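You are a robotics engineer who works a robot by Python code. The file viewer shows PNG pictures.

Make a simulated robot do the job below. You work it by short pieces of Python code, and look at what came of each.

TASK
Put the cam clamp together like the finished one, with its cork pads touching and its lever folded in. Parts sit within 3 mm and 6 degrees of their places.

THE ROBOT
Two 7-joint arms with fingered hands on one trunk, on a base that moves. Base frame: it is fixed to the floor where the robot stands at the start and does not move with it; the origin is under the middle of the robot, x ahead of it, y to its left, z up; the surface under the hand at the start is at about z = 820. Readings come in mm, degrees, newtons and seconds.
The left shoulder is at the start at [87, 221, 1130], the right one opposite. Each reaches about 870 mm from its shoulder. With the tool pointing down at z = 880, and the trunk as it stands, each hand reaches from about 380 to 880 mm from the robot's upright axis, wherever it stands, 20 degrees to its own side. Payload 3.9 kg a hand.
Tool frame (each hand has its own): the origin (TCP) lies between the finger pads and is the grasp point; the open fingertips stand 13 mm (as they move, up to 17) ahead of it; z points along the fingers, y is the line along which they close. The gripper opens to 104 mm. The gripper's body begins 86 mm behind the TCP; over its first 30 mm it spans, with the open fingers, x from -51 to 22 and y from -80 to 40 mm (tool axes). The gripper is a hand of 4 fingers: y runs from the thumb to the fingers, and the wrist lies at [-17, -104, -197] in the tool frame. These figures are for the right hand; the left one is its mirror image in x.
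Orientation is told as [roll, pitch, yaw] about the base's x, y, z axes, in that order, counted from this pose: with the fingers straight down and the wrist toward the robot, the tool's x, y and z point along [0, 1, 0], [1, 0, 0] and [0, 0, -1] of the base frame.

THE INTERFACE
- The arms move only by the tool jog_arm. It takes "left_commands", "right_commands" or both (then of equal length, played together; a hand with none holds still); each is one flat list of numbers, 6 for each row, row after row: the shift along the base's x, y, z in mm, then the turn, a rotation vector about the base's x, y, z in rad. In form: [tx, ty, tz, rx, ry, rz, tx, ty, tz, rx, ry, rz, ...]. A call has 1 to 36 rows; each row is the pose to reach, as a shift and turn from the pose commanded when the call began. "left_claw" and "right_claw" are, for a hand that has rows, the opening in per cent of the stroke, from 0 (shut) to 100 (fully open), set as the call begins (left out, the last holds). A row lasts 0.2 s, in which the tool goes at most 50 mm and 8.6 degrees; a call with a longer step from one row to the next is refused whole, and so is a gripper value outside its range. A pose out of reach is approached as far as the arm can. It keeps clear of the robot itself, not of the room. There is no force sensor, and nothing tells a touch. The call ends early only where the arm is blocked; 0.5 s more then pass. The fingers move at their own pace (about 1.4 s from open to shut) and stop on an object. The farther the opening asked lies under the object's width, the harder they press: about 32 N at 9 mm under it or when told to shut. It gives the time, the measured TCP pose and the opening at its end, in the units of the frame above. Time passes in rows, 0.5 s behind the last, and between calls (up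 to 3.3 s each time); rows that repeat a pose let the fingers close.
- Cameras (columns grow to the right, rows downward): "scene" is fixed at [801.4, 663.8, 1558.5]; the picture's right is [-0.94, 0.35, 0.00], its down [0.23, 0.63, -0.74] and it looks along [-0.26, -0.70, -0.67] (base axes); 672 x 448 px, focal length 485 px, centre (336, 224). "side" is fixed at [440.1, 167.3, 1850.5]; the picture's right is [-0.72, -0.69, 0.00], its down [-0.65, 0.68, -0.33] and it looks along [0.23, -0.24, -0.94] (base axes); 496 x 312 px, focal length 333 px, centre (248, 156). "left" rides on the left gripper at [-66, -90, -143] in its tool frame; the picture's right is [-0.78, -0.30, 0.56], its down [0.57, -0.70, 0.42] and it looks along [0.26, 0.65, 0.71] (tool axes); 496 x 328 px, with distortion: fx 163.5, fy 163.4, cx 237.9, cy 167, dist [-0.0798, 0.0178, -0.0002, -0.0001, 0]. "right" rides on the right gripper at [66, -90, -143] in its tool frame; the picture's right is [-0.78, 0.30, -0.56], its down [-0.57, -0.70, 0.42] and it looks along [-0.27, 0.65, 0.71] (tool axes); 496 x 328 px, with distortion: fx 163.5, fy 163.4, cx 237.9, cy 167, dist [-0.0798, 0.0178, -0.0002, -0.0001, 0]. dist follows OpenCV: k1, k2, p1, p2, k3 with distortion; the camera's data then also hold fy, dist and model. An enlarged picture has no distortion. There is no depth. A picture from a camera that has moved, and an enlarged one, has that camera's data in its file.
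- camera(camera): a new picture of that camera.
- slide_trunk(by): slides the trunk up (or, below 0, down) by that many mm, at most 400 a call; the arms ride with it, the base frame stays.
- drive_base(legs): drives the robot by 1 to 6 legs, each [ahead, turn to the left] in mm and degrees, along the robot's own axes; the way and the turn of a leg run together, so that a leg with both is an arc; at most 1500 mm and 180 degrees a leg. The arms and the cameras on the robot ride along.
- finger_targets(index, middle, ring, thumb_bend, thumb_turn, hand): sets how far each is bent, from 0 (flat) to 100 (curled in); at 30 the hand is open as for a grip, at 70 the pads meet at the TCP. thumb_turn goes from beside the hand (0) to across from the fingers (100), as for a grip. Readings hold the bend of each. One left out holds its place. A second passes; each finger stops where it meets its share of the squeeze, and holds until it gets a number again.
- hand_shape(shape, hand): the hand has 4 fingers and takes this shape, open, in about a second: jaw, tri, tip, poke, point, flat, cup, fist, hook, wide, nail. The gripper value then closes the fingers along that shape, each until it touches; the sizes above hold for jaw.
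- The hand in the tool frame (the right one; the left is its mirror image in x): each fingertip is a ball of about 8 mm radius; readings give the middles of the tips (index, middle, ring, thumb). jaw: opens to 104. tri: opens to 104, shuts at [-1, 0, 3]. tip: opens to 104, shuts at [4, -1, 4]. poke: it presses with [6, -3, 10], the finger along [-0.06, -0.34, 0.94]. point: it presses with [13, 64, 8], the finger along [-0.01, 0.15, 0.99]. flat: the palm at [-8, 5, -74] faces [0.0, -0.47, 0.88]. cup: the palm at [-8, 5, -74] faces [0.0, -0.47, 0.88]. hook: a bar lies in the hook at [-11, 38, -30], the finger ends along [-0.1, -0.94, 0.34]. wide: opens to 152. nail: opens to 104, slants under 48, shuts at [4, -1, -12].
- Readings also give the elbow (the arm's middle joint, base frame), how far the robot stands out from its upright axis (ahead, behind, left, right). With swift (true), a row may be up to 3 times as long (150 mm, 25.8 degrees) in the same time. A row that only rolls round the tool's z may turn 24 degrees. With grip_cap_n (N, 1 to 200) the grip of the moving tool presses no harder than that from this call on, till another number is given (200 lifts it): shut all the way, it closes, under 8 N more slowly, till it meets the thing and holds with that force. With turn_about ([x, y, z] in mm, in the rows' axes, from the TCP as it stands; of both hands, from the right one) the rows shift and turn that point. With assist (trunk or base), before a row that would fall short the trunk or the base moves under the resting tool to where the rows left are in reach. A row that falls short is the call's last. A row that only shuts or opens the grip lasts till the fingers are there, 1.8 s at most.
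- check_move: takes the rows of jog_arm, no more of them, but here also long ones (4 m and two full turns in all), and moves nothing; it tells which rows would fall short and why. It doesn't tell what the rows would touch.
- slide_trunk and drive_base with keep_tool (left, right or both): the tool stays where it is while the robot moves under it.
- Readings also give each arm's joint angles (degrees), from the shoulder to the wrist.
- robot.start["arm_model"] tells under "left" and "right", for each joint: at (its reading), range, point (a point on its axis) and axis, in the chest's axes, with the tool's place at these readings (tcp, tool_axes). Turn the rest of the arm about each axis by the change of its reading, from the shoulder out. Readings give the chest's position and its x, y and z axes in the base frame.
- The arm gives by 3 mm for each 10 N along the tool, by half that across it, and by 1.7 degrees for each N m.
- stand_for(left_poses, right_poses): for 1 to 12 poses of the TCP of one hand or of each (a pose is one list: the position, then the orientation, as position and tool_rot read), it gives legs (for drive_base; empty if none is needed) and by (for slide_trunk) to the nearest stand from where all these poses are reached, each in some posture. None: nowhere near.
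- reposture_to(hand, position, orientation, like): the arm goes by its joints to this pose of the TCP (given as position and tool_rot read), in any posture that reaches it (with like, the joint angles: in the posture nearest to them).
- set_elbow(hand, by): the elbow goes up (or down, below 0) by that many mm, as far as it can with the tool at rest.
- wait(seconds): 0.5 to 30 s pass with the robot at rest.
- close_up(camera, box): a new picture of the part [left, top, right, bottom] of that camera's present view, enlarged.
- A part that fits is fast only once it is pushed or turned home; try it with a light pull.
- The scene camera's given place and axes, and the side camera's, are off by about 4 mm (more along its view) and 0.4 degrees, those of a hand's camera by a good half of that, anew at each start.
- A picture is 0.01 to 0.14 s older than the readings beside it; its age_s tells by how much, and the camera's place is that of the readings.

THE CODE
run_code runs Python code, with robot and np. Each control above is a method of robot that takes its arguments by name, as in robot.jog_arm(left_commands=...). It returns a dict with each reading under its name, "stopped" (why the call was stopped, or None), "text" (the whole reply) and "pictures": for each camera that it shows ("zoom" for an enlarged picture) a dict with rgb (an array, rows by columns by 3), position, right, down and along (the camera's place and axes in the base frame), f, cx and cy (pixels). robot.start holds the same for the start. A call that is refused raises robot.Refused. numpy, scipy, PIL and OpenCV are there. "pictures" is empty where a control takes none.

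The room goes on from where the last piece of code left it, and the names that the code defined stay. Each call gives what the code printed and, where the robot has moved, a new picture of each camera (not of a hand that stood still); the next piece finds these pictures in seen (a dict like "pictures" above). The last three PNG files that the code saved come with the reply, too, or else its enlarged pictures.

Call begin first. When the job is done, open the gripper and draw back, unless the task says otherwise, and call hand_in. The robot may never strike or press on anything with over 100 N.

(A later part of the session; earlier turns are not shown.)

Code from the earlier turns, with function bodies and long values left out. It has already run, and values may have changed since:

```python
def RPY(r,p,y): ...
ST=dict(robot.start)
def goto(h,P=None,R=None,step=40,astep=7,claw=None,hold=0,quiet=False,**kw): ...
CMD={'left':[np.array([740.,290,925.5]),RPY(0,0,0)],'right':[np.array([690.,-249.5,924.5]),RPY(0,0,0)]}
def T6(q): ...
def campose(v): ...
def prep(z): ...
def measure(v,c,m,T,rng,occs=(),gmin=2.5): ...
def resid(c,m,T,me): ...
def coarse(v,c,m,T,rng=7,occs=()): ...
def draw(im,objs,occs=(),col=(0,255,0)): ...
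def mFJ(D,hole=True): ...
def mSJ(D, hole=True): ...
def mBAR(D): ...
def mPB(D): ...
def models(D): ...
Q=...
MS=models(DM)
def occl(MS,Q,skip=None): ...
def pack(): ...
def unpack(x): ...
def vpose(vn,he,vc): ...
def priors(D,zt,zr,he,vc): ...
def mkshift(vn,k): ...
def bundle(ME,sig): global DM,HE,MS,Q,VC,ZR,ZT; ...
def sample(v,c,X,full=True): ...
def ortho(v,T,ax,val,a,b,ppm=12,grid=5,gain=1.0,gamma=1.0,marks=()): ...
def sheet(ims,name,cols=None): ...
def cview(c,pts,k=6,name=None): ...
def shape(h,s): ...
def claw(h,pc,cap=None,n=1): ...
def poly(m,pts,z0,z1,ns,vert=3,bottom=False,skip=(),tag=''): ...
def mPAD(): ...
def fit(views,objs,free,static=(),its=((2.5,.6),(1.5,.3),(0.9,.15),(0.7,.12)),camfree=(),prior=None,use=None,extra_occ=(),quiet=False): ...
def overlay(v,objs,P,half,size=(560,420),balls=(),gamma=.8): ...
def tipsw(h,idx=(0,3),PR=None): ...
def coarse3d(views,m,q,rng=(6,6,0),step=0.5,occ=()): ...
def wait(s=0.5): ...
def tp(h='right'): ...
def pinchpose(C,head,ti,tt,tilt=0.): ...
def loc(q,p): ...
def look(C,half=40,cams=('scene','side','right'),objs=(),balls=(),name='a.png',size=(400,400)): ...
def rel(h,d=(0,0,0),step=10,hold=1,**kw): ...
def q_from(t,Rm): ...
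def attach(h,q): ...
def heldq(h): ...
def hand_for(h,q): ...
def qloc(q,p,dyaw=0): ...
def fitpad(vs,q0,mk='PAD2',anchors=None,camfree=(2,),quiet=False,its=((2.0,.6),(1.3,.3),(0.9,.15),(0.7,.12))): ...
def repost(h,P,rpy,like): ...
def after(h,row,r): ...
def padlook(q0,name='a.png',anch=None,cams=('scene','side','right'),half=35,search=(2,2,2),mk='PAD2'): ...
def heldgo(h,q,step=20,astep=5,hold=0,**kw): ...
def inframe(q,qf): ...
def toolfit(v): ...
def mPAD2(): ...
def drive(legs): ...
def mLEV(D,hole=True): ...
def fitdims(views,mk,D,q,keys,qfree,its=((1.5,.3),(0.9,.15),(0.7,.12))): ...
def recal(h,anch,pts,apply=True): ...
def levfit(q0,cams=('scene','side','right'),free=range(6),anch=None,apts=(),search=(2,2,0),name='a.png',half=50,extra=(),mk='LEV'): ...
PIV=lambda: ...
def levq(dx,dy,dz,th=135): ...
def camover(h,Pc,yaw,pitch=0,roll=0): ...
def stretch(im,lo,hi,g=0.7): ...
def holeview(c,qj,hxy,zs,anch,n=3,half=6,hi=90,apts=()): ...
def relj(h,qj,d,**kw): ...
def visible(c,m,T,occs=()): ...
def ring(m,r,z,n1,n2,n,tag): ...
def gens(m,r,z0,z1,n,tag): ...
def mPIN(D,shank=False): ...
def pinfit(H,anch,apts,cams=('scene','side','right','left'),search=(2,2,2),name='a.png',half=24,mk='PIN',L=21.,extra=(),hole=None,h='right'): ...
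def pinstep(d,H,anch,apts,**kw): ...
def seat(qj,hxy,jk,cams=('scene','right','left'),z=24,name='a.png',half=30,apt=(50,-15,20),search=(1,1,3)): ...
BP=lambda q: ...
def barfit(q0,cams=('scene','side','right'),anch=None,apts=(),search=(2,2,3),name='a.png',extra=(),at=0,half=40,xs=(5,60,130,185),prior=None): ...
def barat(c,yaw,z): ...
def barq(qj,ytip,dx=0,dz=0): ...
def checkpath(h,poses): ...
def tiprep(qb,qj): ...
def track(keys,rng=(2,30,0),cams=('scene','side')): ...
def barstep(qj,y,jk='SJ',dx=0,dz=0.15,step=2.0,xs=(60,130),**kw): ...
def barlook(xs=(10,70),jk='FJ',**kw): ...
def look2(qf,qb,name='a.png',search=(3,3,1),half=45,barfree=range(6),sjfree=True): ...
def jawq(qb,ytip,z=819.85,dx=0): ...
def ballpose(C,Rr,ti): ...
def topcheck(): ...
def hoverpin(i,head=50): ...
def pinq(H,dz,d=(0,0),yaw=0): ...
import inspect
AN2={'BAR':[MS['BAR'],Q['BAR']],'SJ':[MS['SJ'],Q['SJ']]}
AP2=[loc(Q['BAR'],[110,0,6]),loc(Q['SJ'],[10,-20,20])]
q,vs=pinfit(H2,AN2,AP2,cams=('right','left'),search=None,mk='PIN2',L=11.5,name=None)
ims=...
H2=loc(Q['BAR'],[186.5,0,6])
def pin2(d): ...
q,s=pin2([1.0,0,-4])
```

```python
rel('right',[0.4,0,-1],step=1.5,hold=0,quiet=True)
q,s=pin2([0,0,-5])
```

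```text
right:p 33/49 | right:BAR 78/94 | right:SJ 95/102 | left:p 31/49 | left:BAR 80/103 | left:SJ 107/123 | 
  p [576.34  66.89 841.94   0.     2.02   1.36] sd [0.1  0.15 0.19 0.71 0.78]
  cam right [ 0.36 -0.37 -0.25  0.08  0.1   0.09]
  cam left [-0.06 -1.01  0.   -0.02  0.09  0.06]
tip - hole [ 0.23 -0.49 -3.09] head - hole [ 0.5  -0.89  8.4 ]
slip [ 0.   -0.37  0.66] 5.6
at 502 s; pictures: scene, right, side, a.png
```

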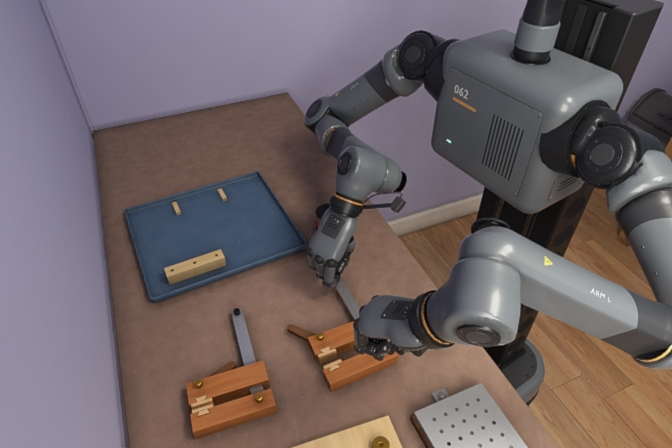

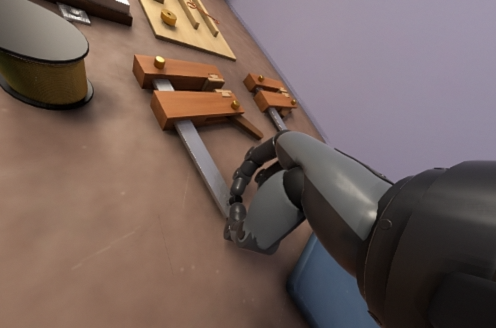

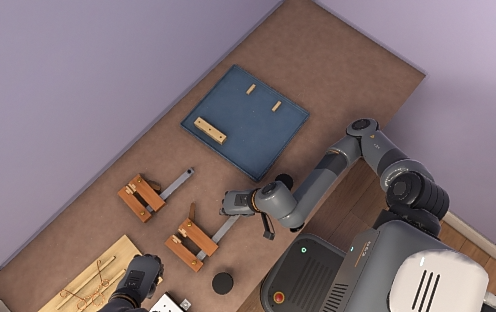

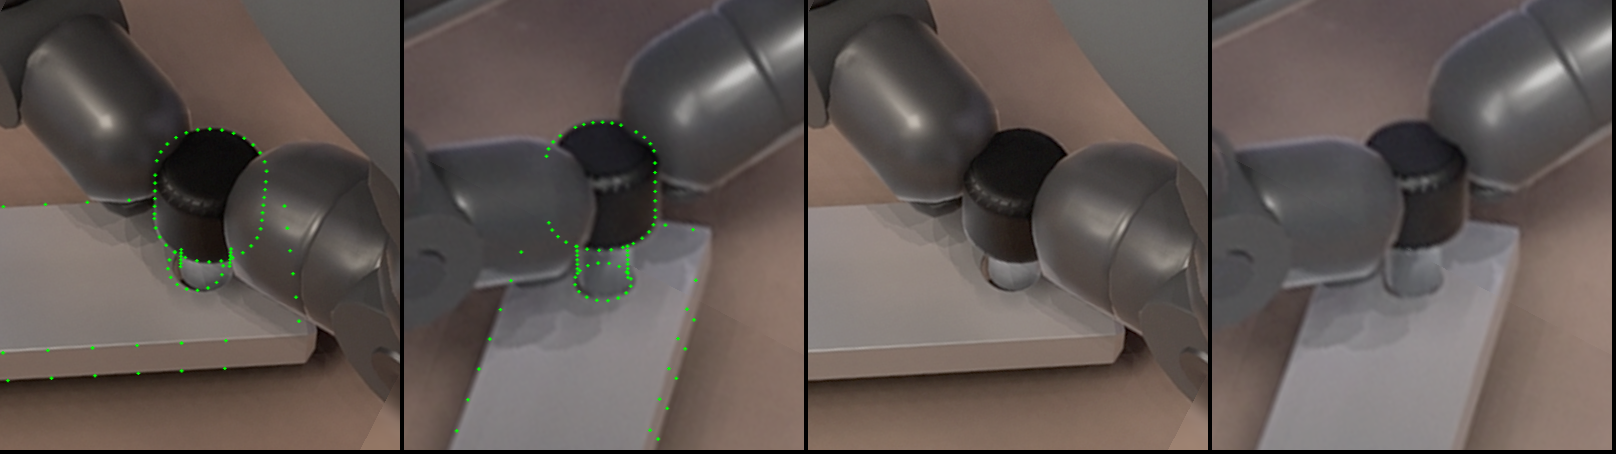

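```python
q,s=pin2([-0.1,0.5,-4])
if s[2]<1.5:
    dz=q['p'][2]-H2[2]-0.6
    print(dz);q,s=pin2([0,0,-dz])
```

```text
right:p 23/40 | right:BAR 75/86 | right:SJ 97/102 | left:p 27/38 | left:BAR 78/98 | left:SJ 99/123 | 
  p [576.77  67.13 837.61   0.     5.31   0.49] sd [0.12 0.23 0.2  2.19 1.39]
  cam right [-0.21  0.87  0.27  0.06  0.14  0.07]
  cam left [-0.29 -0.89 -0.1  -0.    0.11  0.06]
tip - hole [ 0.84  0.41 -7.38] head - hole [ 0.94 -0.66  4.08]
slip [ 0.53 -0.26 -0.33] 5.6
3.4751518158429007
right:p 20/32 | right:BAR 69/79 | right:SJ 95/101 | left:p 22/34 | left:BAR 73/88 | left:SJ 98/124 | 
  p [576.42  67.48 833.62   0.     5.59  -0.31] sd [0.17 0.25 0.23 2.46 2.03]
  cam right [-0.43  0.2  -0.53  0.05  0.03  0.02]
  cam left [-0.35 -0.69 -0.43  0.01  0.11  0.01]
tip - hole [  0.65   0.82 -11.36] head - hole [ 0.59 -0.3   0.09]
slip [-0.35  0.35 -0.51] 5.6
at 504 s; pictures: scene, right, side, a.png
```

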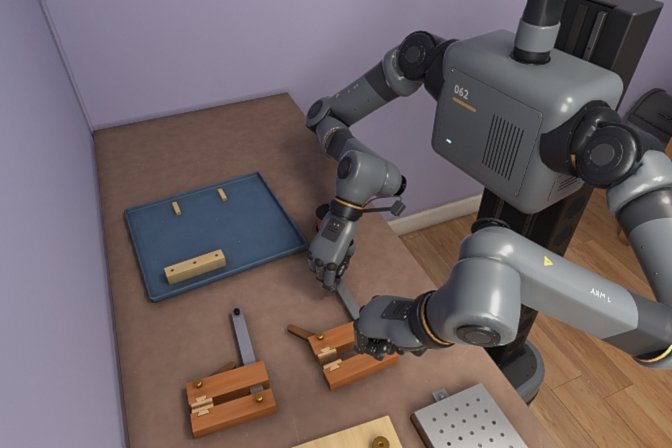

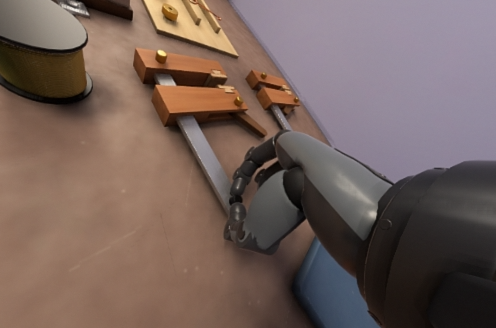

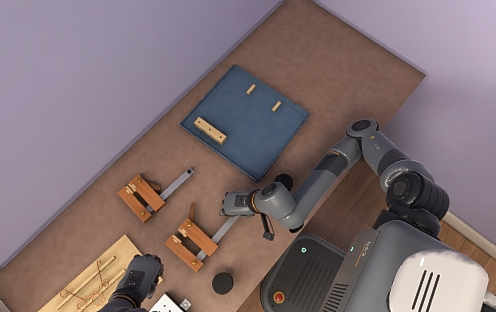

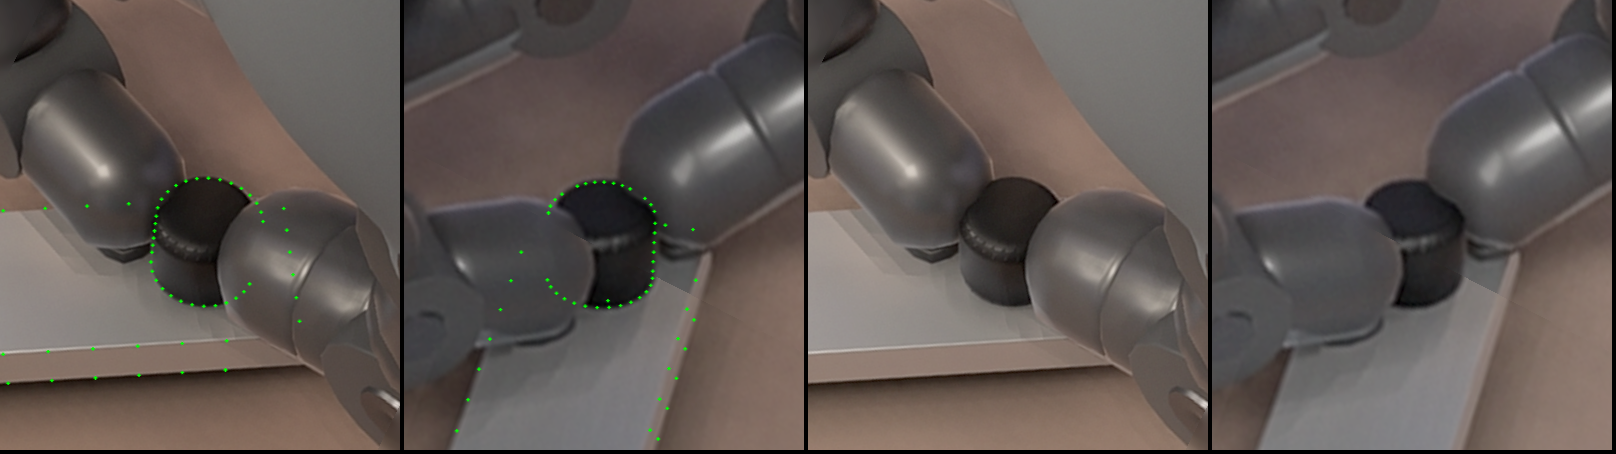

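```python
claw('right',24)
rel('right',[0,0,20],step=4,hold=0)
rel('right',[0,0,50],step=15,hold=1)
goto('left',[590,500,960],None,step=30,hold=2)
vs=[cview(c,[H2,loc(Q['BAR'],[100,0,6]),loc(Q['SJ'],[0,-20,20]),loc(Q['SJ'],[90,-20,20])]) for c in ('scene','side','right','left')]
o={'BAR':[MS['BAR'],Q['BAR']],'FJ':[MS['FJ'],Q['FJ']],'SJ':[MS['SJ'],Q['SJ']],'p':[MS['HEAD'],np.r_[H2+[0,0,.4],0,0,0]]}
q=fit(vs,o,{'BAR':[0,1,2,3,4,5],'FJ':[0,1,3],'SJ':[0,1,3],'p':[0,1,2]},camfree=[2,3])
print('stop pin seat',q['p'][:3]-loc(q['BAR'],[186.5,0,6]))
for k in ('BAR','FJ','SJ'): Q[k]=q[k]
sheet([overlay(v,[[o[k][0],q[k]] for k in o],H2,30,(400,400),gamma=.7) for v in vs],'a.png')
```

```text
right nail claw 24 w 25.3 bend [71.0, 93.0, 95.0, 50.0, 100.0] tips [[10.0, 18.5, -11.3], [-11.1, -4.1, -46.2], [-30.1, -7.1, -54.7], [0.3, -21.9, -13.0]]
right cmd [580.91  65.68 851.16] [ 0.    0.   35.05] err [-0.61  0.92  0.24] [-0.14  0.02 -0.25] w 25.2 J [ 28  45 -56 138  19 -85  57] t 507.0
right cmd [580.91  65.68 901.16] [ 0.    0.   35.05] err [ 1.39  0.12 -0.36] [-0.06  0.08 -0.25] w 25.2 J [ 33  45 -51 141  27 -91  57] t 508.2
left cmd [590. 500. 960.] [  0.   0. -55.] err [-0.1 -2.6 -0.7] [-0.08 -0.06 -0.2 ] w 0.0 J [ 25  69  -1  94 102 -90 -49] t 510.0
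scene:BAR 84/100 | scene:FJ 102/108 | scene:SJ 113/140 | scene:p 27/40 | side:BAR 61/106 | side:FJ 86/100 | side:SJ 84/100 | side:p 15/28 | right:BAR 86/102 | right:FJ 60/75 | right:SJ 120/139 | right:p 31/40 | left:BAR 71/92 | left:FJ 117/134 | left:SJ 98/137 | left:p 26/40 | 
  BAR [566.04 253.57 828.97 -86.94   0.68   0.43] sd [0.06 0.1  0.15 0.02 0.33 0.07]
  FJ [565.91 253.92 819.75   4.48   0.     0.  ] sd [0.04 0.04 0.04]
  SJ [568.36 214.44 819.76   2.19   0.     0.  ] sd [0.04 0.04 0.04]
  p [576.19  67.75 833.94   0.     0.     0.  ] sd [0.06 0.08 0.12]
  cam right [ 0.13  0.21  0.   -0.02 -0.03  0.  ]
  cam left [-0.33  1.03  0.28  0.08  0.09  0.03]
stop pin seat [0.24 0.46 0.38]
at 510 s; pictures: scene, right, left, side, a.png
```

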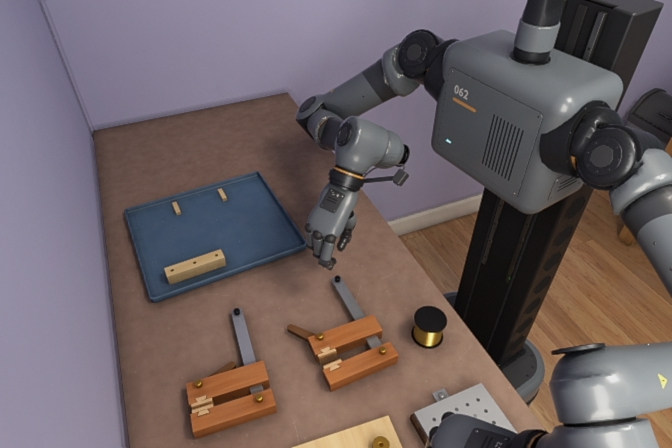

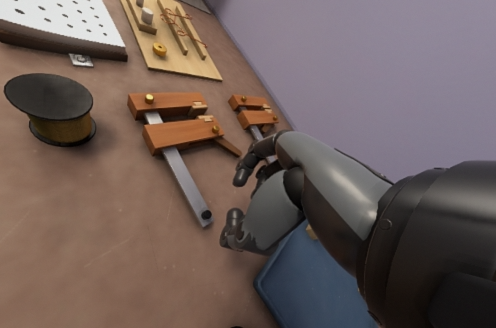

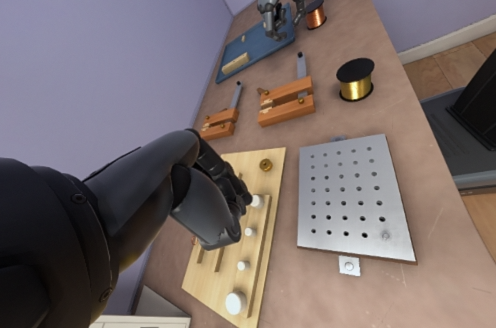

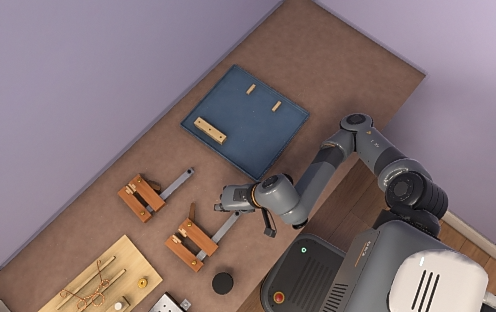

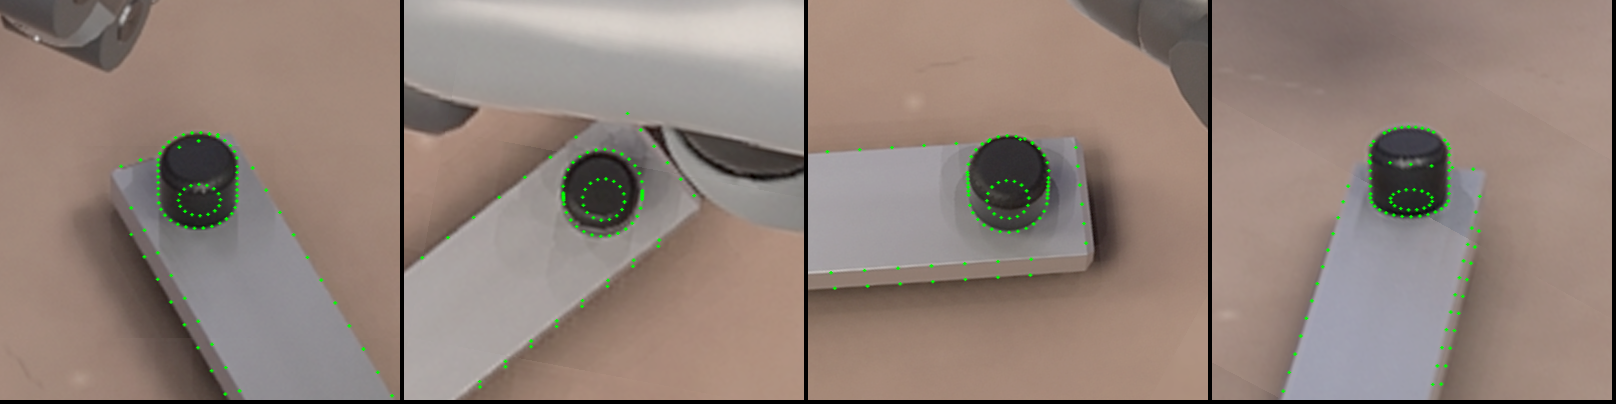

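```python
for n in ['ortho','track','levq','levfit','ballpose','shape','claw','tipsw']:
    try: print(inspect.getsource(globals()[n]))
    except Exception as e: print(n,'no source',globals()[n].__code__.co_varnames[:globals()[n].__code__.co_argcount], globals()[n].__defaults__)
print([k for k in MS])
vs=[cview(c,[loc(Q[k],[x,y,20]) for x in (0,90) for y in (0,-60)]) for k in ('FJ','FJf') for c in ('scene','side')]
sheet([overlay(v,[],loc(Q[k],[50,-35,20]),90,(400,400),gamma=.8) for v,k in zip(vs,('FJ','FJ','FJf','FJf'))],'a.png')
```

```text
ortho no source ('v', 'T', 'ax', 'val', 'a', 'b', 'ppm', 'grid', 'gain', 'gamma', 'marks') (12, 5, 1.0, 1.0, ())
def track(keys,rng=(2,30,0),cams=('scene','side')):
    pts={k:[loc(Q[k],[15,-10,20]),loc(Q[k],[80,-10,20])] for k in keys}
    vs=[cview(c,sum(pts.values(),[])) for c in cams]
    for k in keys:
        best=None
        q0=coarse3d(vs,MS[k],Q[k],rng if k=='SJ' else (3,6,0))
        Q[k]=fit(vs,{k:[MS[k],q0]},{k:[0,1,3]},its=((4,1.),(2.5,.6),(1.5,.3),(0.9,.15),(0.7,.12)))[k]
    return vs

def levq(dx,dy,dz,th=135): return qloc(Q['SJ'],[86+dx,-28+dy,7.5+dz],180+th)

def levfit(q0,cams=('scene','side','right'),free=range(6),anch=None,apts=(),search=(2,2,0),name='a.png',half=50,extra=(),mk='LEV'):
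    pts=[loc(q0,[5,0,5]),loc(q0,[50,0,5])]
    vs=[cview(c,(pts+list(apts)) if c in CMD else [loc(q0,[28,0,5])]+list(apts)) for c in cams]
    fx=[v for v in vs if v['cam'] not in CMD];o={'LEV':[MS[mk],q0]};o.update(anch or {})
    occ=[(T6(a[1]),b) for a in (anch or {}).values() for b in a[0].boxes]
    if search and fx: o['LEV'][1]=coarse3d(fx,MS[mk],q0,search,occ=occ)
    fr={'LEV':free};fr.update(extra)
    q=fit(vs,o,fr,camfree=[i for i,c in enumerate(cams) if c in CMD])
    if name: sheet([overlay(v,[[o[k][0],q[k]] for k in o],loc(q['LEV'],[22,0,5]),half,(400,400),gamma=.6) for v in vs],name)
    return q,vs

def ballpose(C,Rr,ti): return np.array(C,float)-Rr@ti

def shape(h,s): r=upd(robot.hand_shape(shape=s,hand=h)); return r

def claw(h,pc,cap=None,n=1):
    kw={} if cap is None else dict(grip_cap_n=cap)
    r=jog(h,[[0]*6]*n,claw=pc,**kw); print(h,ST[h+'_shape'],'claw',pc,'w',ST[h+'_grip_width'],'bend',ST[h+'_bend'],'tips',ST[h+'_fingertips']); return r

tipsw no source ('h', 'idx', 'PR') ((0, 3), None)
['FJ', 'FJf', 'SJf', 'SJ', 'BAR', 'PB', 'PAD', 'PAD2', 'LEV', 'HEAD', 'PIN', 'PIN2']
at 510 s; pictures: a.png
```

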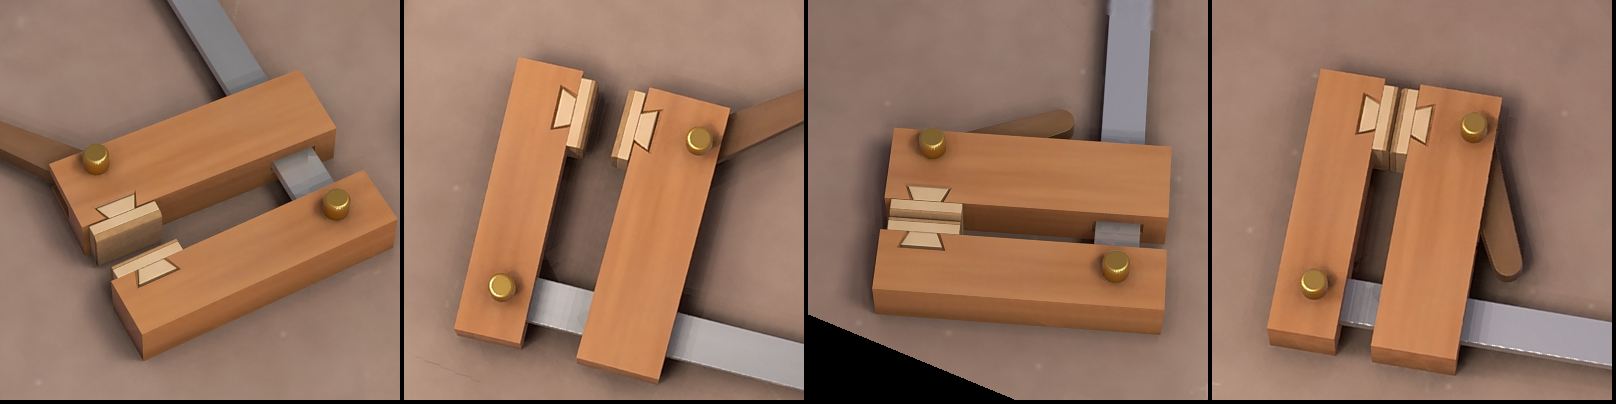

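```python
rel('right',[0,0,15],step=15,hold=0)
shape('right','jaw');claw('right',100,cap=6)
A=loc(Q['FJ'],[24,17,0]);B=loc(Q['SJ'],[24,-38,0]);print(A,B,np.linalg.norm(A-B))
Pm=(A+B)/2;Rs=RPY(0,0,93.5)
ok=checkpath('right',[(Pm+[0,0,90],Rs),(Pm+[0,0,19],Rs)])
if ok:
    goto('right',Pm+[0,0,90],Rs,step=25,astep=6)
    goto('right',Pm+[0,0,45],Rs,step=12,hold=1)
    print(ST['right_fingertips'])
    vs=[cview(c,[A+[0,0,24],B+[0,0,24],loc(Q['FJ'],[70,17,24])]) for c in ('scene','side','right','left')]
    sheet([overlay(v,[[MS['FJ'],Q['FJ']],[MS['SJ'],Q['SJ']]],Pm+[0,0,30],85,(400,400),tipsw('right',(0,1,2,3)),gamma=.8) for v in vs],'a.png')
```

```text
right cmd [580.91  65.68 916.16] [ 0.    0.   35.05] err [-0.11  0.12  0.14] [-0.14  0.02 -0.25] w 25.2 J [ 35  44 -49 142  29 -94  57] t 510.7
right jaw claw 100 w 97.5 bend [30.0, 30.0, 30.0, 34.0, 97.0] tips [[12.3, 59.3, 2.9], [-11.2, 59.7, 3.4], [-34.8, 59.3, 0.8], [0.2, -60.8, 0.9]]
[588.51 272.74 819.75] [593.8  177.38 819.76] 95.51045834973165
every row is in reach
right fingertips at the last pose, as now bent (base frame): [[576.0, 284.0, 836.0], [599.0, 286.0, 835.0], [623.0, 287.0, 838.0], [595.0, 166.0, 838.0]]
right cmd [591.15 225.06 909.75] [-0.   0.  93.5] err [-0.95  1.64  0.54] [-0.1  -0.01 -0.1 ] w 97.8 J [ 56  27 -52 109  66 -72  -1] t 514.7
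right cmd [591.15 225.06 864.75] [-0.   0.  93.5] err [ 0.15  1.34 -0.46] [-0.1  -0.01 -0.2 ] w 97.8 J [ 52  27 -55 107  63 -68  -3] t 516.1
[[12.3, 59.3, 2.9], [-10.8, 59.6, 4.1], [-34.8, 59.3, 0.8], [0.2, -60.8, 0.9]]
at 517 s; pictures: scene, right, side, a.png
```

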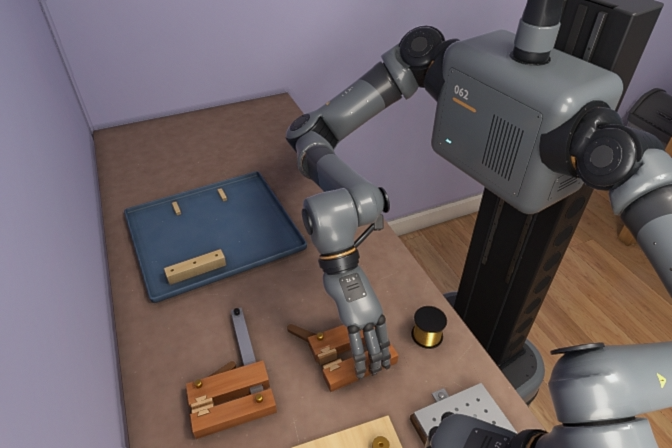

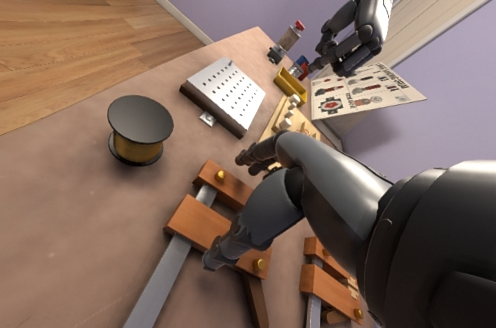

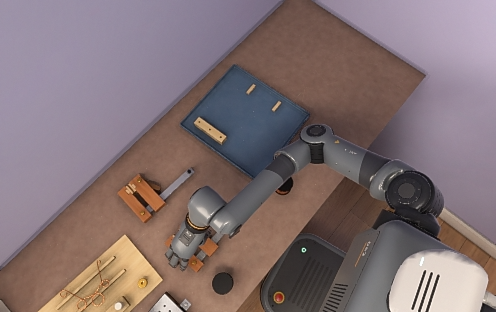

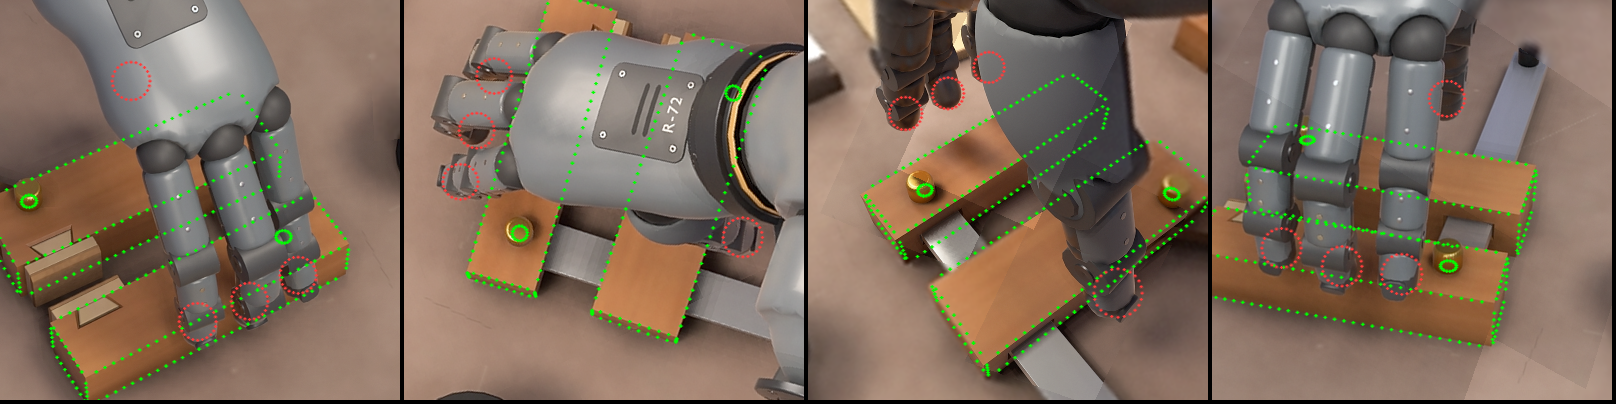

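```python
rel('right',[0,0,12],step=12,hold=0)
shape('right','wide');print(ST['right_fingertips'],ST['right_grip_width'])
claw('right',76)
claw('right',58)
claw('right',78)
```

```text
right cmd [591.15 225.06 876.75] [-0.   0.  93.5] err [-0.05  0.64  0.14] [ 0.  -0.  -0.2] w 97.8 J [ 53  27 -54 108  64 -69  -2] t 520.0
[[15.4, 81.7, -14.4], [-11.0, 81.9, -12.0], [-37.2, 79.2, -12.7], [0.1, -83.4, -13.6]] 149.4
right wide claw 76 w 116.3 bend [28.0, 27.0, 26.0, 9.0, 97.0] tips [[13.0, 64.0, -0.9], [-10.8, 66.1, 1.3], [-35.2, 65.8, -3.5], [-0.1, -65.5, -2.0]]
right wide claw 58 w 90.0 bend [36.0, 35.0, 36.0, 36.0, 98.0] tips [[11.1, 51.4, 3.5], [-10.7, 52.7, 4.0], [-34.2, 51.6, 0.6], [2.0, -51.9, 3.5]]
right wide claw 78 w 116.3 bend [27.0, 26.0, 25.0, 4.0, 97.0] tips [[12.9, 62.0, 1.3], [-10.7, 67.8, 0.2], [-35.9, 66.8, -2.7], [0.4, -67.1, -2.4]]
at 525 s; pictures: scene, right, side
```

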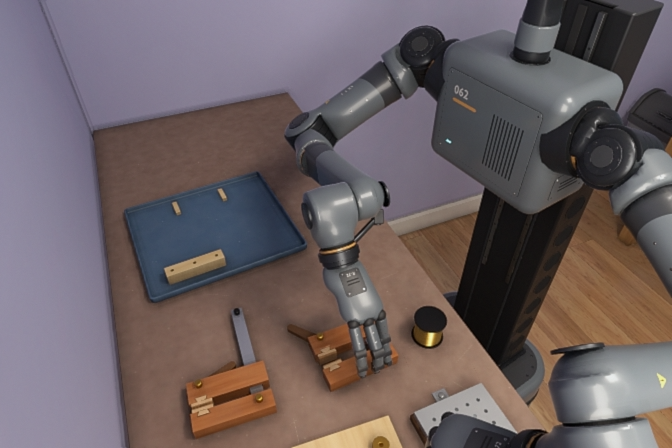

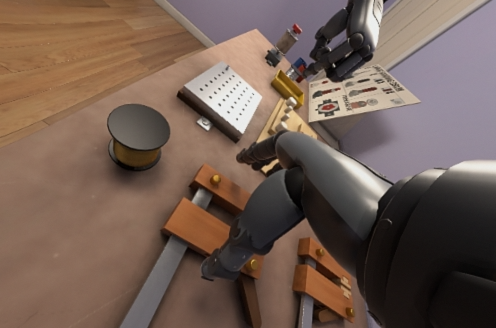

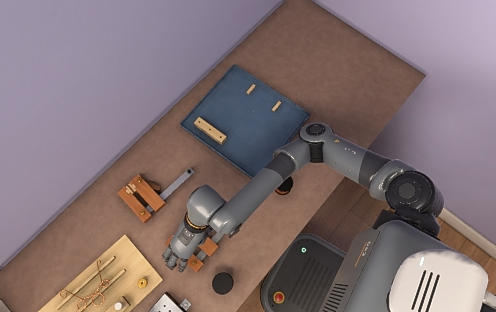

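```python
goto('right',Pm+[0,0,35],Rs,step=10)
goto('right',Pm+[0,0,19.5],Rs,step=4,hold=1)
print(ST['right_fingertips'])
claw('right',66,cap=6)
claw('right',61,cap=6)
def jaws(cams=('scene','side','right','left'),rng=(1,6,0),name='a.png',half=80,balls=()):
    pts=[loc(Q['FJ'],[0,0,24]),loc(Q['FJ'],[90,0,24]),loc(Q['SJ'],[0,-25,24]),loc(Q['SJ'],[90,-25,24])]
    vs=[cview(c,pts) for c in cams];fx=[v for v in vs if v['cam'] not in CMD]
    o={k:[MS[k],coarse3d(vs,MS[k],Q[k],rng) if rng else Q[k]] for k in ('FJ','SJ')}
    q=fit(vs,o,{'FJ':[0,1,3],'SJ':[0,1,3]},camfree=[i for i,c in enumerate(cams) if c in CMD],its=((3.5,.8),(2.2,.5),(1.3,.3),(0.9,.15),(0.7,.12)))
    Q.update(q)
    print('SJ origin in FJ',inframe(Q['FJ'],Q['SJ'][:3]),'SJ pad pt',inframe(Q['FJ'],loc(Q['SJ'],[86,0,0])),'dyaw',Q['SJ'][3]-Q['FJ'][3])
    if name: sheet([overlay(v,[[MS[k],Q[k]] for k in o],loc(Q['FJ'],[45,-22,20]),half,(400,400),balls,gamma=.8) for v in vs],name)
    return vs
vs=jaws(balls=tipsw('right',(0,1,2,3)))
```

```text
right cmd [591.15 225.06 854.75] [-0.   0.  93.5] err [-0.35  1.54 -0.86] [-0.1  -0.01 -0.2 ] w 116.4 J [ 52  26 -56 107  62 -67  -3] t 525.7
right cmd [591.15 225.06 839.25] [-0.   0.  93.5] err [-0.95  0.04 -0.55] [-0.1  -0.01 -0.2 ] w 116.4 J [ 50  26 -57 106  61 -66  -4] t 527.3
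[[13.2, 62.6, 1.7], [-10.7, 67.8, 0.2], [-35.9, 66.8, -2.7], [0.4, -67.1, -2.4]]
right wide claw 66 w 91.6 bend [35.0, 31.0, 35.0, 37.0, 98.0] tips [[12.7, 51.6, 5.7], [-11.1, 59.2, 3.1], [-34.0, 53.0, -1.0], [0.5, -56.1, 2.2]]
right wide claw 61 w 95.0 bend [34.0, 34.0, 34.0, 32.0, 98.0] tips [[11.8, 54.0, 4.2], [-10.5, 53.7, 4.5], [-33.2, 54.0, 0.6], [-0.3, -56.3, 2.9]]
scene:FJ 93/145 | scene:SJ 70/145 | side:FJ 58/100 | side:SJ 51/100 | right:FJ 75/145 | right:SJ 103/134 | left:FJ 100/145 | left:SJ 65/115 | 
  FJ [566.28 252.   819.75   4.     0.     0.  ] sd [0.04 0.05 0.04]
  SJ [568.41 217.49 819.76   2.65   0.     0.  ] sd [0.04 0.06 0.05]
  cam right [-0.1   1.2   1.22  0.06 -0.05  0.08]
  cam left [ 0.57  0.35  0.25  0.04 -0.02  0.02]
Traceback (most recent call last):
  File "code143", line 15, in <module>
    vs=jaws(balls=tipsw('right',(0,1,2,3)))
  File "code143", line 12, in jaws
    print('SJ origin in FJ',inframe(Q['FJ'],Q['SJ'][:3]),'SJ pad pt',inframe(Q['FJ'],loc(Q['SJ'],[86,0,0])),'dyaw',Q['SJ'][3]-Q['FJ'][3])
                            ~~~~~~~^^^^^^^^^^^^^^^^^^^^^
  File "code51", line 6, in inframe
    t,Rm=T6(q);tf,Rf=T6(qf);return q_from(Rf.T@(t-tf),Rf.T@Rm)
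                     ~~^^^^
IndexError: index 3 is out of bounds for axis 0 with size 3
at 529 s; pictures: scene, right, side, 1927_zoom.png, 1928_zoom.png, 1929_zoom.png
```

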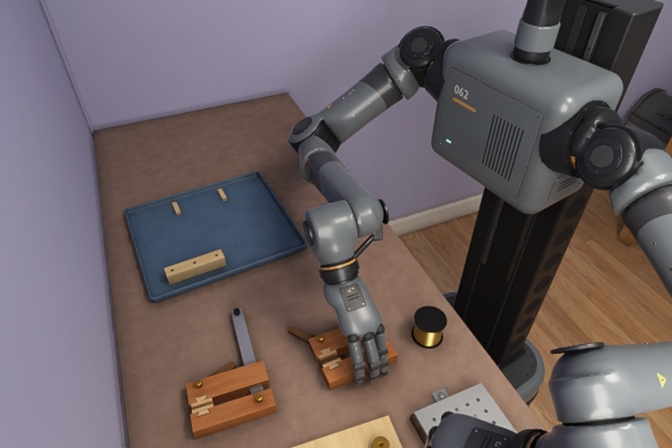

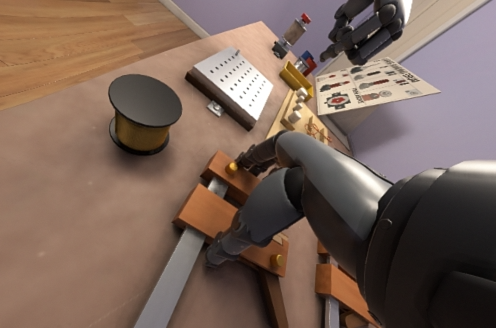

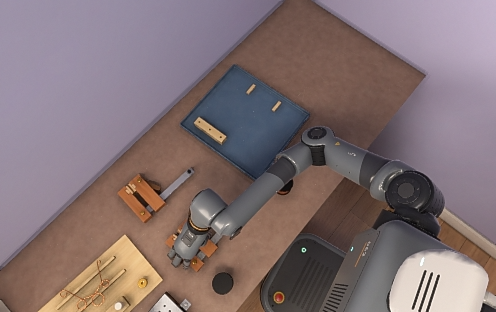

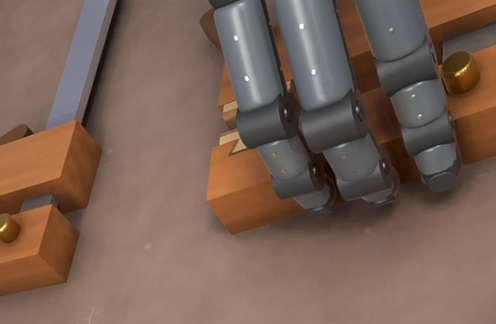

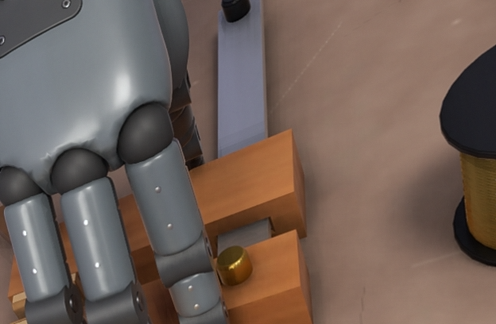

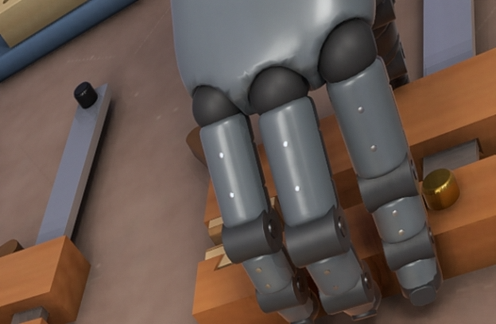

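```python
def jaws(cams=('scene','side','right','left'),rng=(1,6,0),name='a.png',half=80,balls=()):
    pts=[loc(Q['FJ'],[0,0,24]),loc(Q['FJ'],[90,0,24]),loc(Q['SJ'],[0,-25,24]),loc(Q['SJ'],[90,-25,24])]
    vs=[cview(c,pts) for c in cams];fx=[v for v in vs if v['cam'] not in CMD]
    o={k:[MS[k],coarse3d(vs,MS[k],Q[k],rng) if rng else Q[k]] for k in ('FJ','SJ')}
    q=fit(vs,o,{'FJ':[0,1,3],'SJ':[0,1,3]},camfree=[i for i,c in enumerate(cams) if c in CMD],its=((3.5,.8),(2.2,.5),(1.3,.3),(0.9,.15),(0.7,.12)))
    Q.update(q)
    print('SJ origin in FJ',inframe(Q['FJ'],Q['SJ'])[:4],'SJ pad pt',inframe(Q['FJ'],qloc(Q['SJ'],[86,0,0],0))[:2])
    if name: sheet([overlay(v,[[MS[k],Q[k]] for k in o],loc(Q['FJ'],[45,-22,20]),half,(400,400),balls,gamma=.8) for v in vs],name)
    return vs
claw('right',56,cap=6,n=3)
vs=jaws(balls=tipsw('right',(0,1,2,3)))
```

```text
right wide claw 56 w 83.3 bend [37.0, 38.0, 37.0, 39.0, 98.0] tips [[11.4, 50.3, 4.1], [-11.0, 50.1, 4.1], [-34.0, 50.8, 0.4], [-0.3, -52.4, 1.6]]
scene:FJ 92/145 | scene:SJ 61/140 | side:FJ 51/100 | side:SJ 55/100 | right:FJ 62/131 | right:SJ 100/139 | left:FJ 93/145 | left:SJ 58/113 | 
  FJ [566.67 249.65 819.75   3.72   0.     0.  ] sd [0.03 0.05 0.04]
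  SJ [568.14 223.73 819.76   1.8    0.     0.  ] sd [0.04 0.06 0.05]
  cam right [-0.05  1.16  1.15  0.04 -0.06  0.02]
  cam left [ 0.31  0.08  0.02 -0.02  0.02  0.01]
SJ origin in FJ [-0.65 25.96 -0.01  1.92] SJ pad pt [-86.65  25.96]
at 532 s; pictures: scene, right, side, a.png
```

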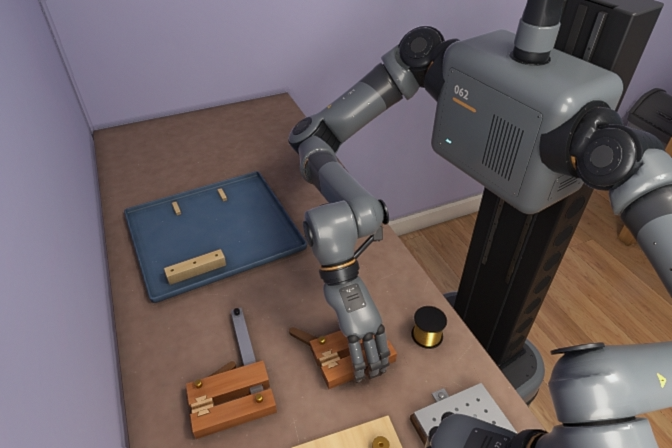

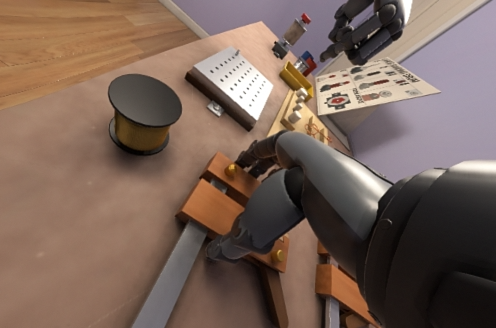

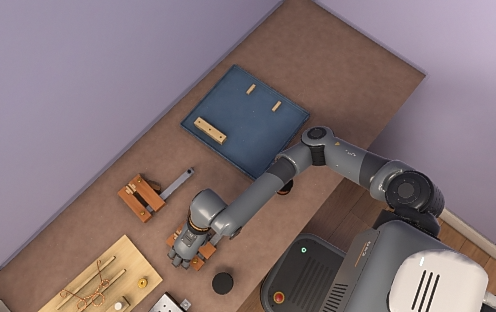

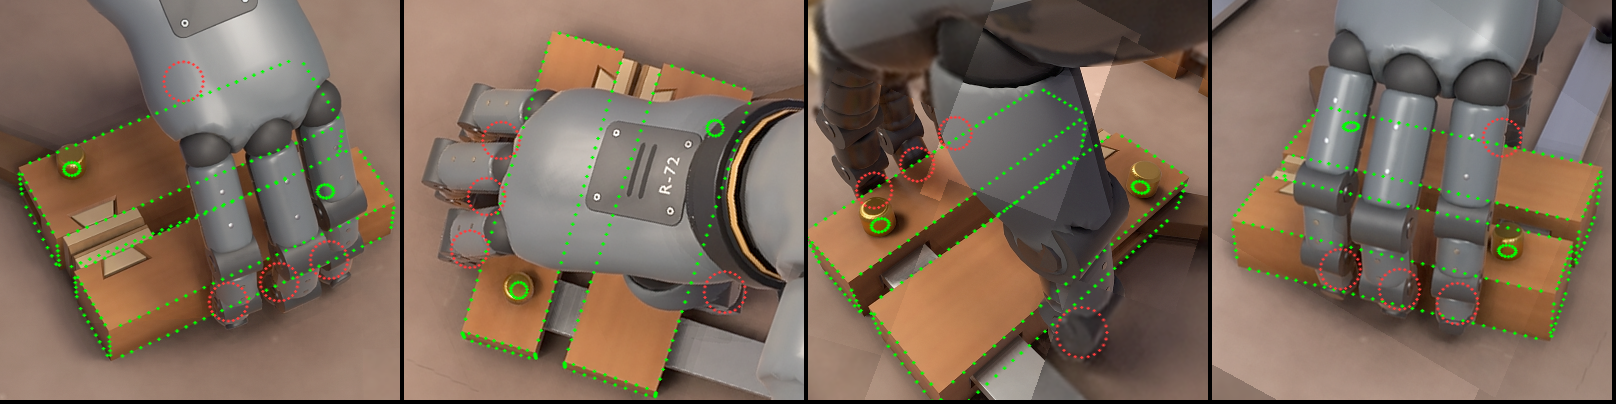

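```python
claw('right',74,cap=6,n=3)
goto('right',Pm+[0,0,45],Rs,step=6)
goto('right',Pm+[0,0,100],Rs,step=20)
goto('right',[660,60,940],RPY(0,0,60),step=25,astep=6,hold=1)
def jaws(cams=('scene','side','right','left'),rng=(1,6,0),name='a.png',half=80,balls=()):
    pts=[loc(Q['FJ'],[0,0,24]),loc(Q['FJ'],[90,0,24]),loc(Q['SJ'],[0,-25,24]),loc(Q['SJ'],[90,-25,24]),loc(Q['SJ'],[90,-75,12])]
    vs=[cview(c,pts) for c in cams];fx=[v for v in vs if v['cam'] not in CMD]
    o={k:[MS[k],coarse3d(vs,MS[k],Q[k],rng) if rng else Q[k]] for k in ('FJ','SJ')}
    q=fit(vs,o,{'FJ':[0,1,3],'SJ':[0,1,3]},camfree=[i for i,c in enumerate(cams) if c in CMD],its=((3.5,.8),(2.2,.5),(1.3,.3),(0.9,.15),(0.7,.12)))
    Q.update(q)
    print('SJ origin in FJ',inframe(Q['SJ'],Q['FJ'])[:4],'SJ pad pt',inframe(qloc(Q['SJ'],[86,0,0],0),Q['FJ'])[:2])
    if name: sheet([overlay(v,[[MS[k],Q[k]] for k in o],loc(Q['FJ'],[55,-32,20]),half,(400,400),balls,gamma=.8) for v in vs],name)
    return vs
def levang(vs,lo=0,hi=170,name='b.png',qs=None):
    qs=Q['SJ'] if qs is None else qs
    best=[];occ=[(T6(qs),b) for b in MS['SJ'].boxes]
    for th in np.arange(lo,hi+.1,3.):
        q0=qloc(qs,[86,-28,7.5],180+th);n=0
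        for v in vs:
            me=measure(v,campose(v),MS['LEV'],T6(q0),1.6,occ+[(T6(q0),b) for b in MS['LEV'].boxes],gmin=1.5)
            n+=int((np.abs(resid(campose(v),MS['LEV'],T6(q0),me))<1.3).sum())
        best.append((n,th))
    best.sort(reverse=True);print(best[:4]);th=best[0][1]
    q=fit(vs,{'LEV':[MS['LEV'],qloc(qs,[86,-28,7.5],180+th)],'SJ':[MS['SJ'],qs]},{'LEV':[0,1,2,3]})
    ql=inframe(q['LEV'],qs);th=(ql[3]-180)%360;print('lever in SJ',ql[:3],'theta',th)
    if name: sheet([overlay(v,[[MS['LEV'],q['LEV']]],loc(q['LEV'],[30,0,5]),55,(400,400),gamma=.7) for v in vs],name)
    return th
vs=jaws(half=100)
TH=levang(vs,110,160)
```

```text
right wide claw 74 w 112.6 bend [29.0, 28.0, 27.0, 21.0, 97.0] tips [[12.4, 63.0, 0.1], [-11.2, 63.8, 2.0], [-35.1, 64.2, -1.4], [0.4, -64.5, -1.0]]
right cmd [591.15 225.06 864.75] [-0.   0.  93.5] err [ 0.35  1.64 -0.65] [-0.09 -0.11 -0.1 ] w 112.6 J [ 52  26 -55 107  63 -68  -3] t 534.3
right cmd [591.15 225.06 919.75] [-0.   0.  93.5] err [ 0.25 -2.26 -0.36] [-0.09 -0.11 -0.2 ] w 112.6 J [ 57  27 -51 110  67 -74   0] t 535.4
right cmd [660.  60. 940.] [ 0.  0. 60.] err [ 1.5  1.7 -0.5] [ 0.22 -0.01 -0.2 ] w 112.6 J [ 41  51 -37 128  58 -76  23] t 537.6
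scene:FJ 139/145 | scene:SJ 108/140 | side:FJ 84/100 | side:SJ 86/100 | right:FJ 77/102 | right:SJ 90/132 | left:FJ 132/145 | left:SJ 100/113 | 
  FJ [566.68 249.64 819.75   3.7    0.     0.  ] sd [0.03 0.03 0.03]
  SJ [568.11 223.68 819.76   1.79   0.     0.  ] sd [0.04 0.04 0.04]
  cam right [-0.32  1.13  1.09  0.12 -0.01  0.01]
  cam left [-0.17 -0.86  1.8  -0.05 -0.09  0.  ]
SJ origin in FJ [ -0.25 -26.     0.01  -1.92] SJ pad pt [ 85.7  -28.87]
[(162, np.float64(128.0)), (156, np.float64(125.0)), (120, np.float64(131.0)), (120, np.float64(122.0))]
scene:LEV 30/50 | scene:SJ 106/145 | side:LEV 52/56 | side:SJ 85/100 | right:LEV 40/60 | right:SJ 92/128 | left:LEV 19/38 | left:SJ 102/145 | 
  LEV [655.11 198.19 825.86 308.49   0.     0.  ] sd [0.1  0.08 0.08 0.12]
lever in SJ [ 86.16 -28.2    6.1 ] theta 126.69817239117359
at 538 s; pictures: scene, right, side, a.png, b.png
```

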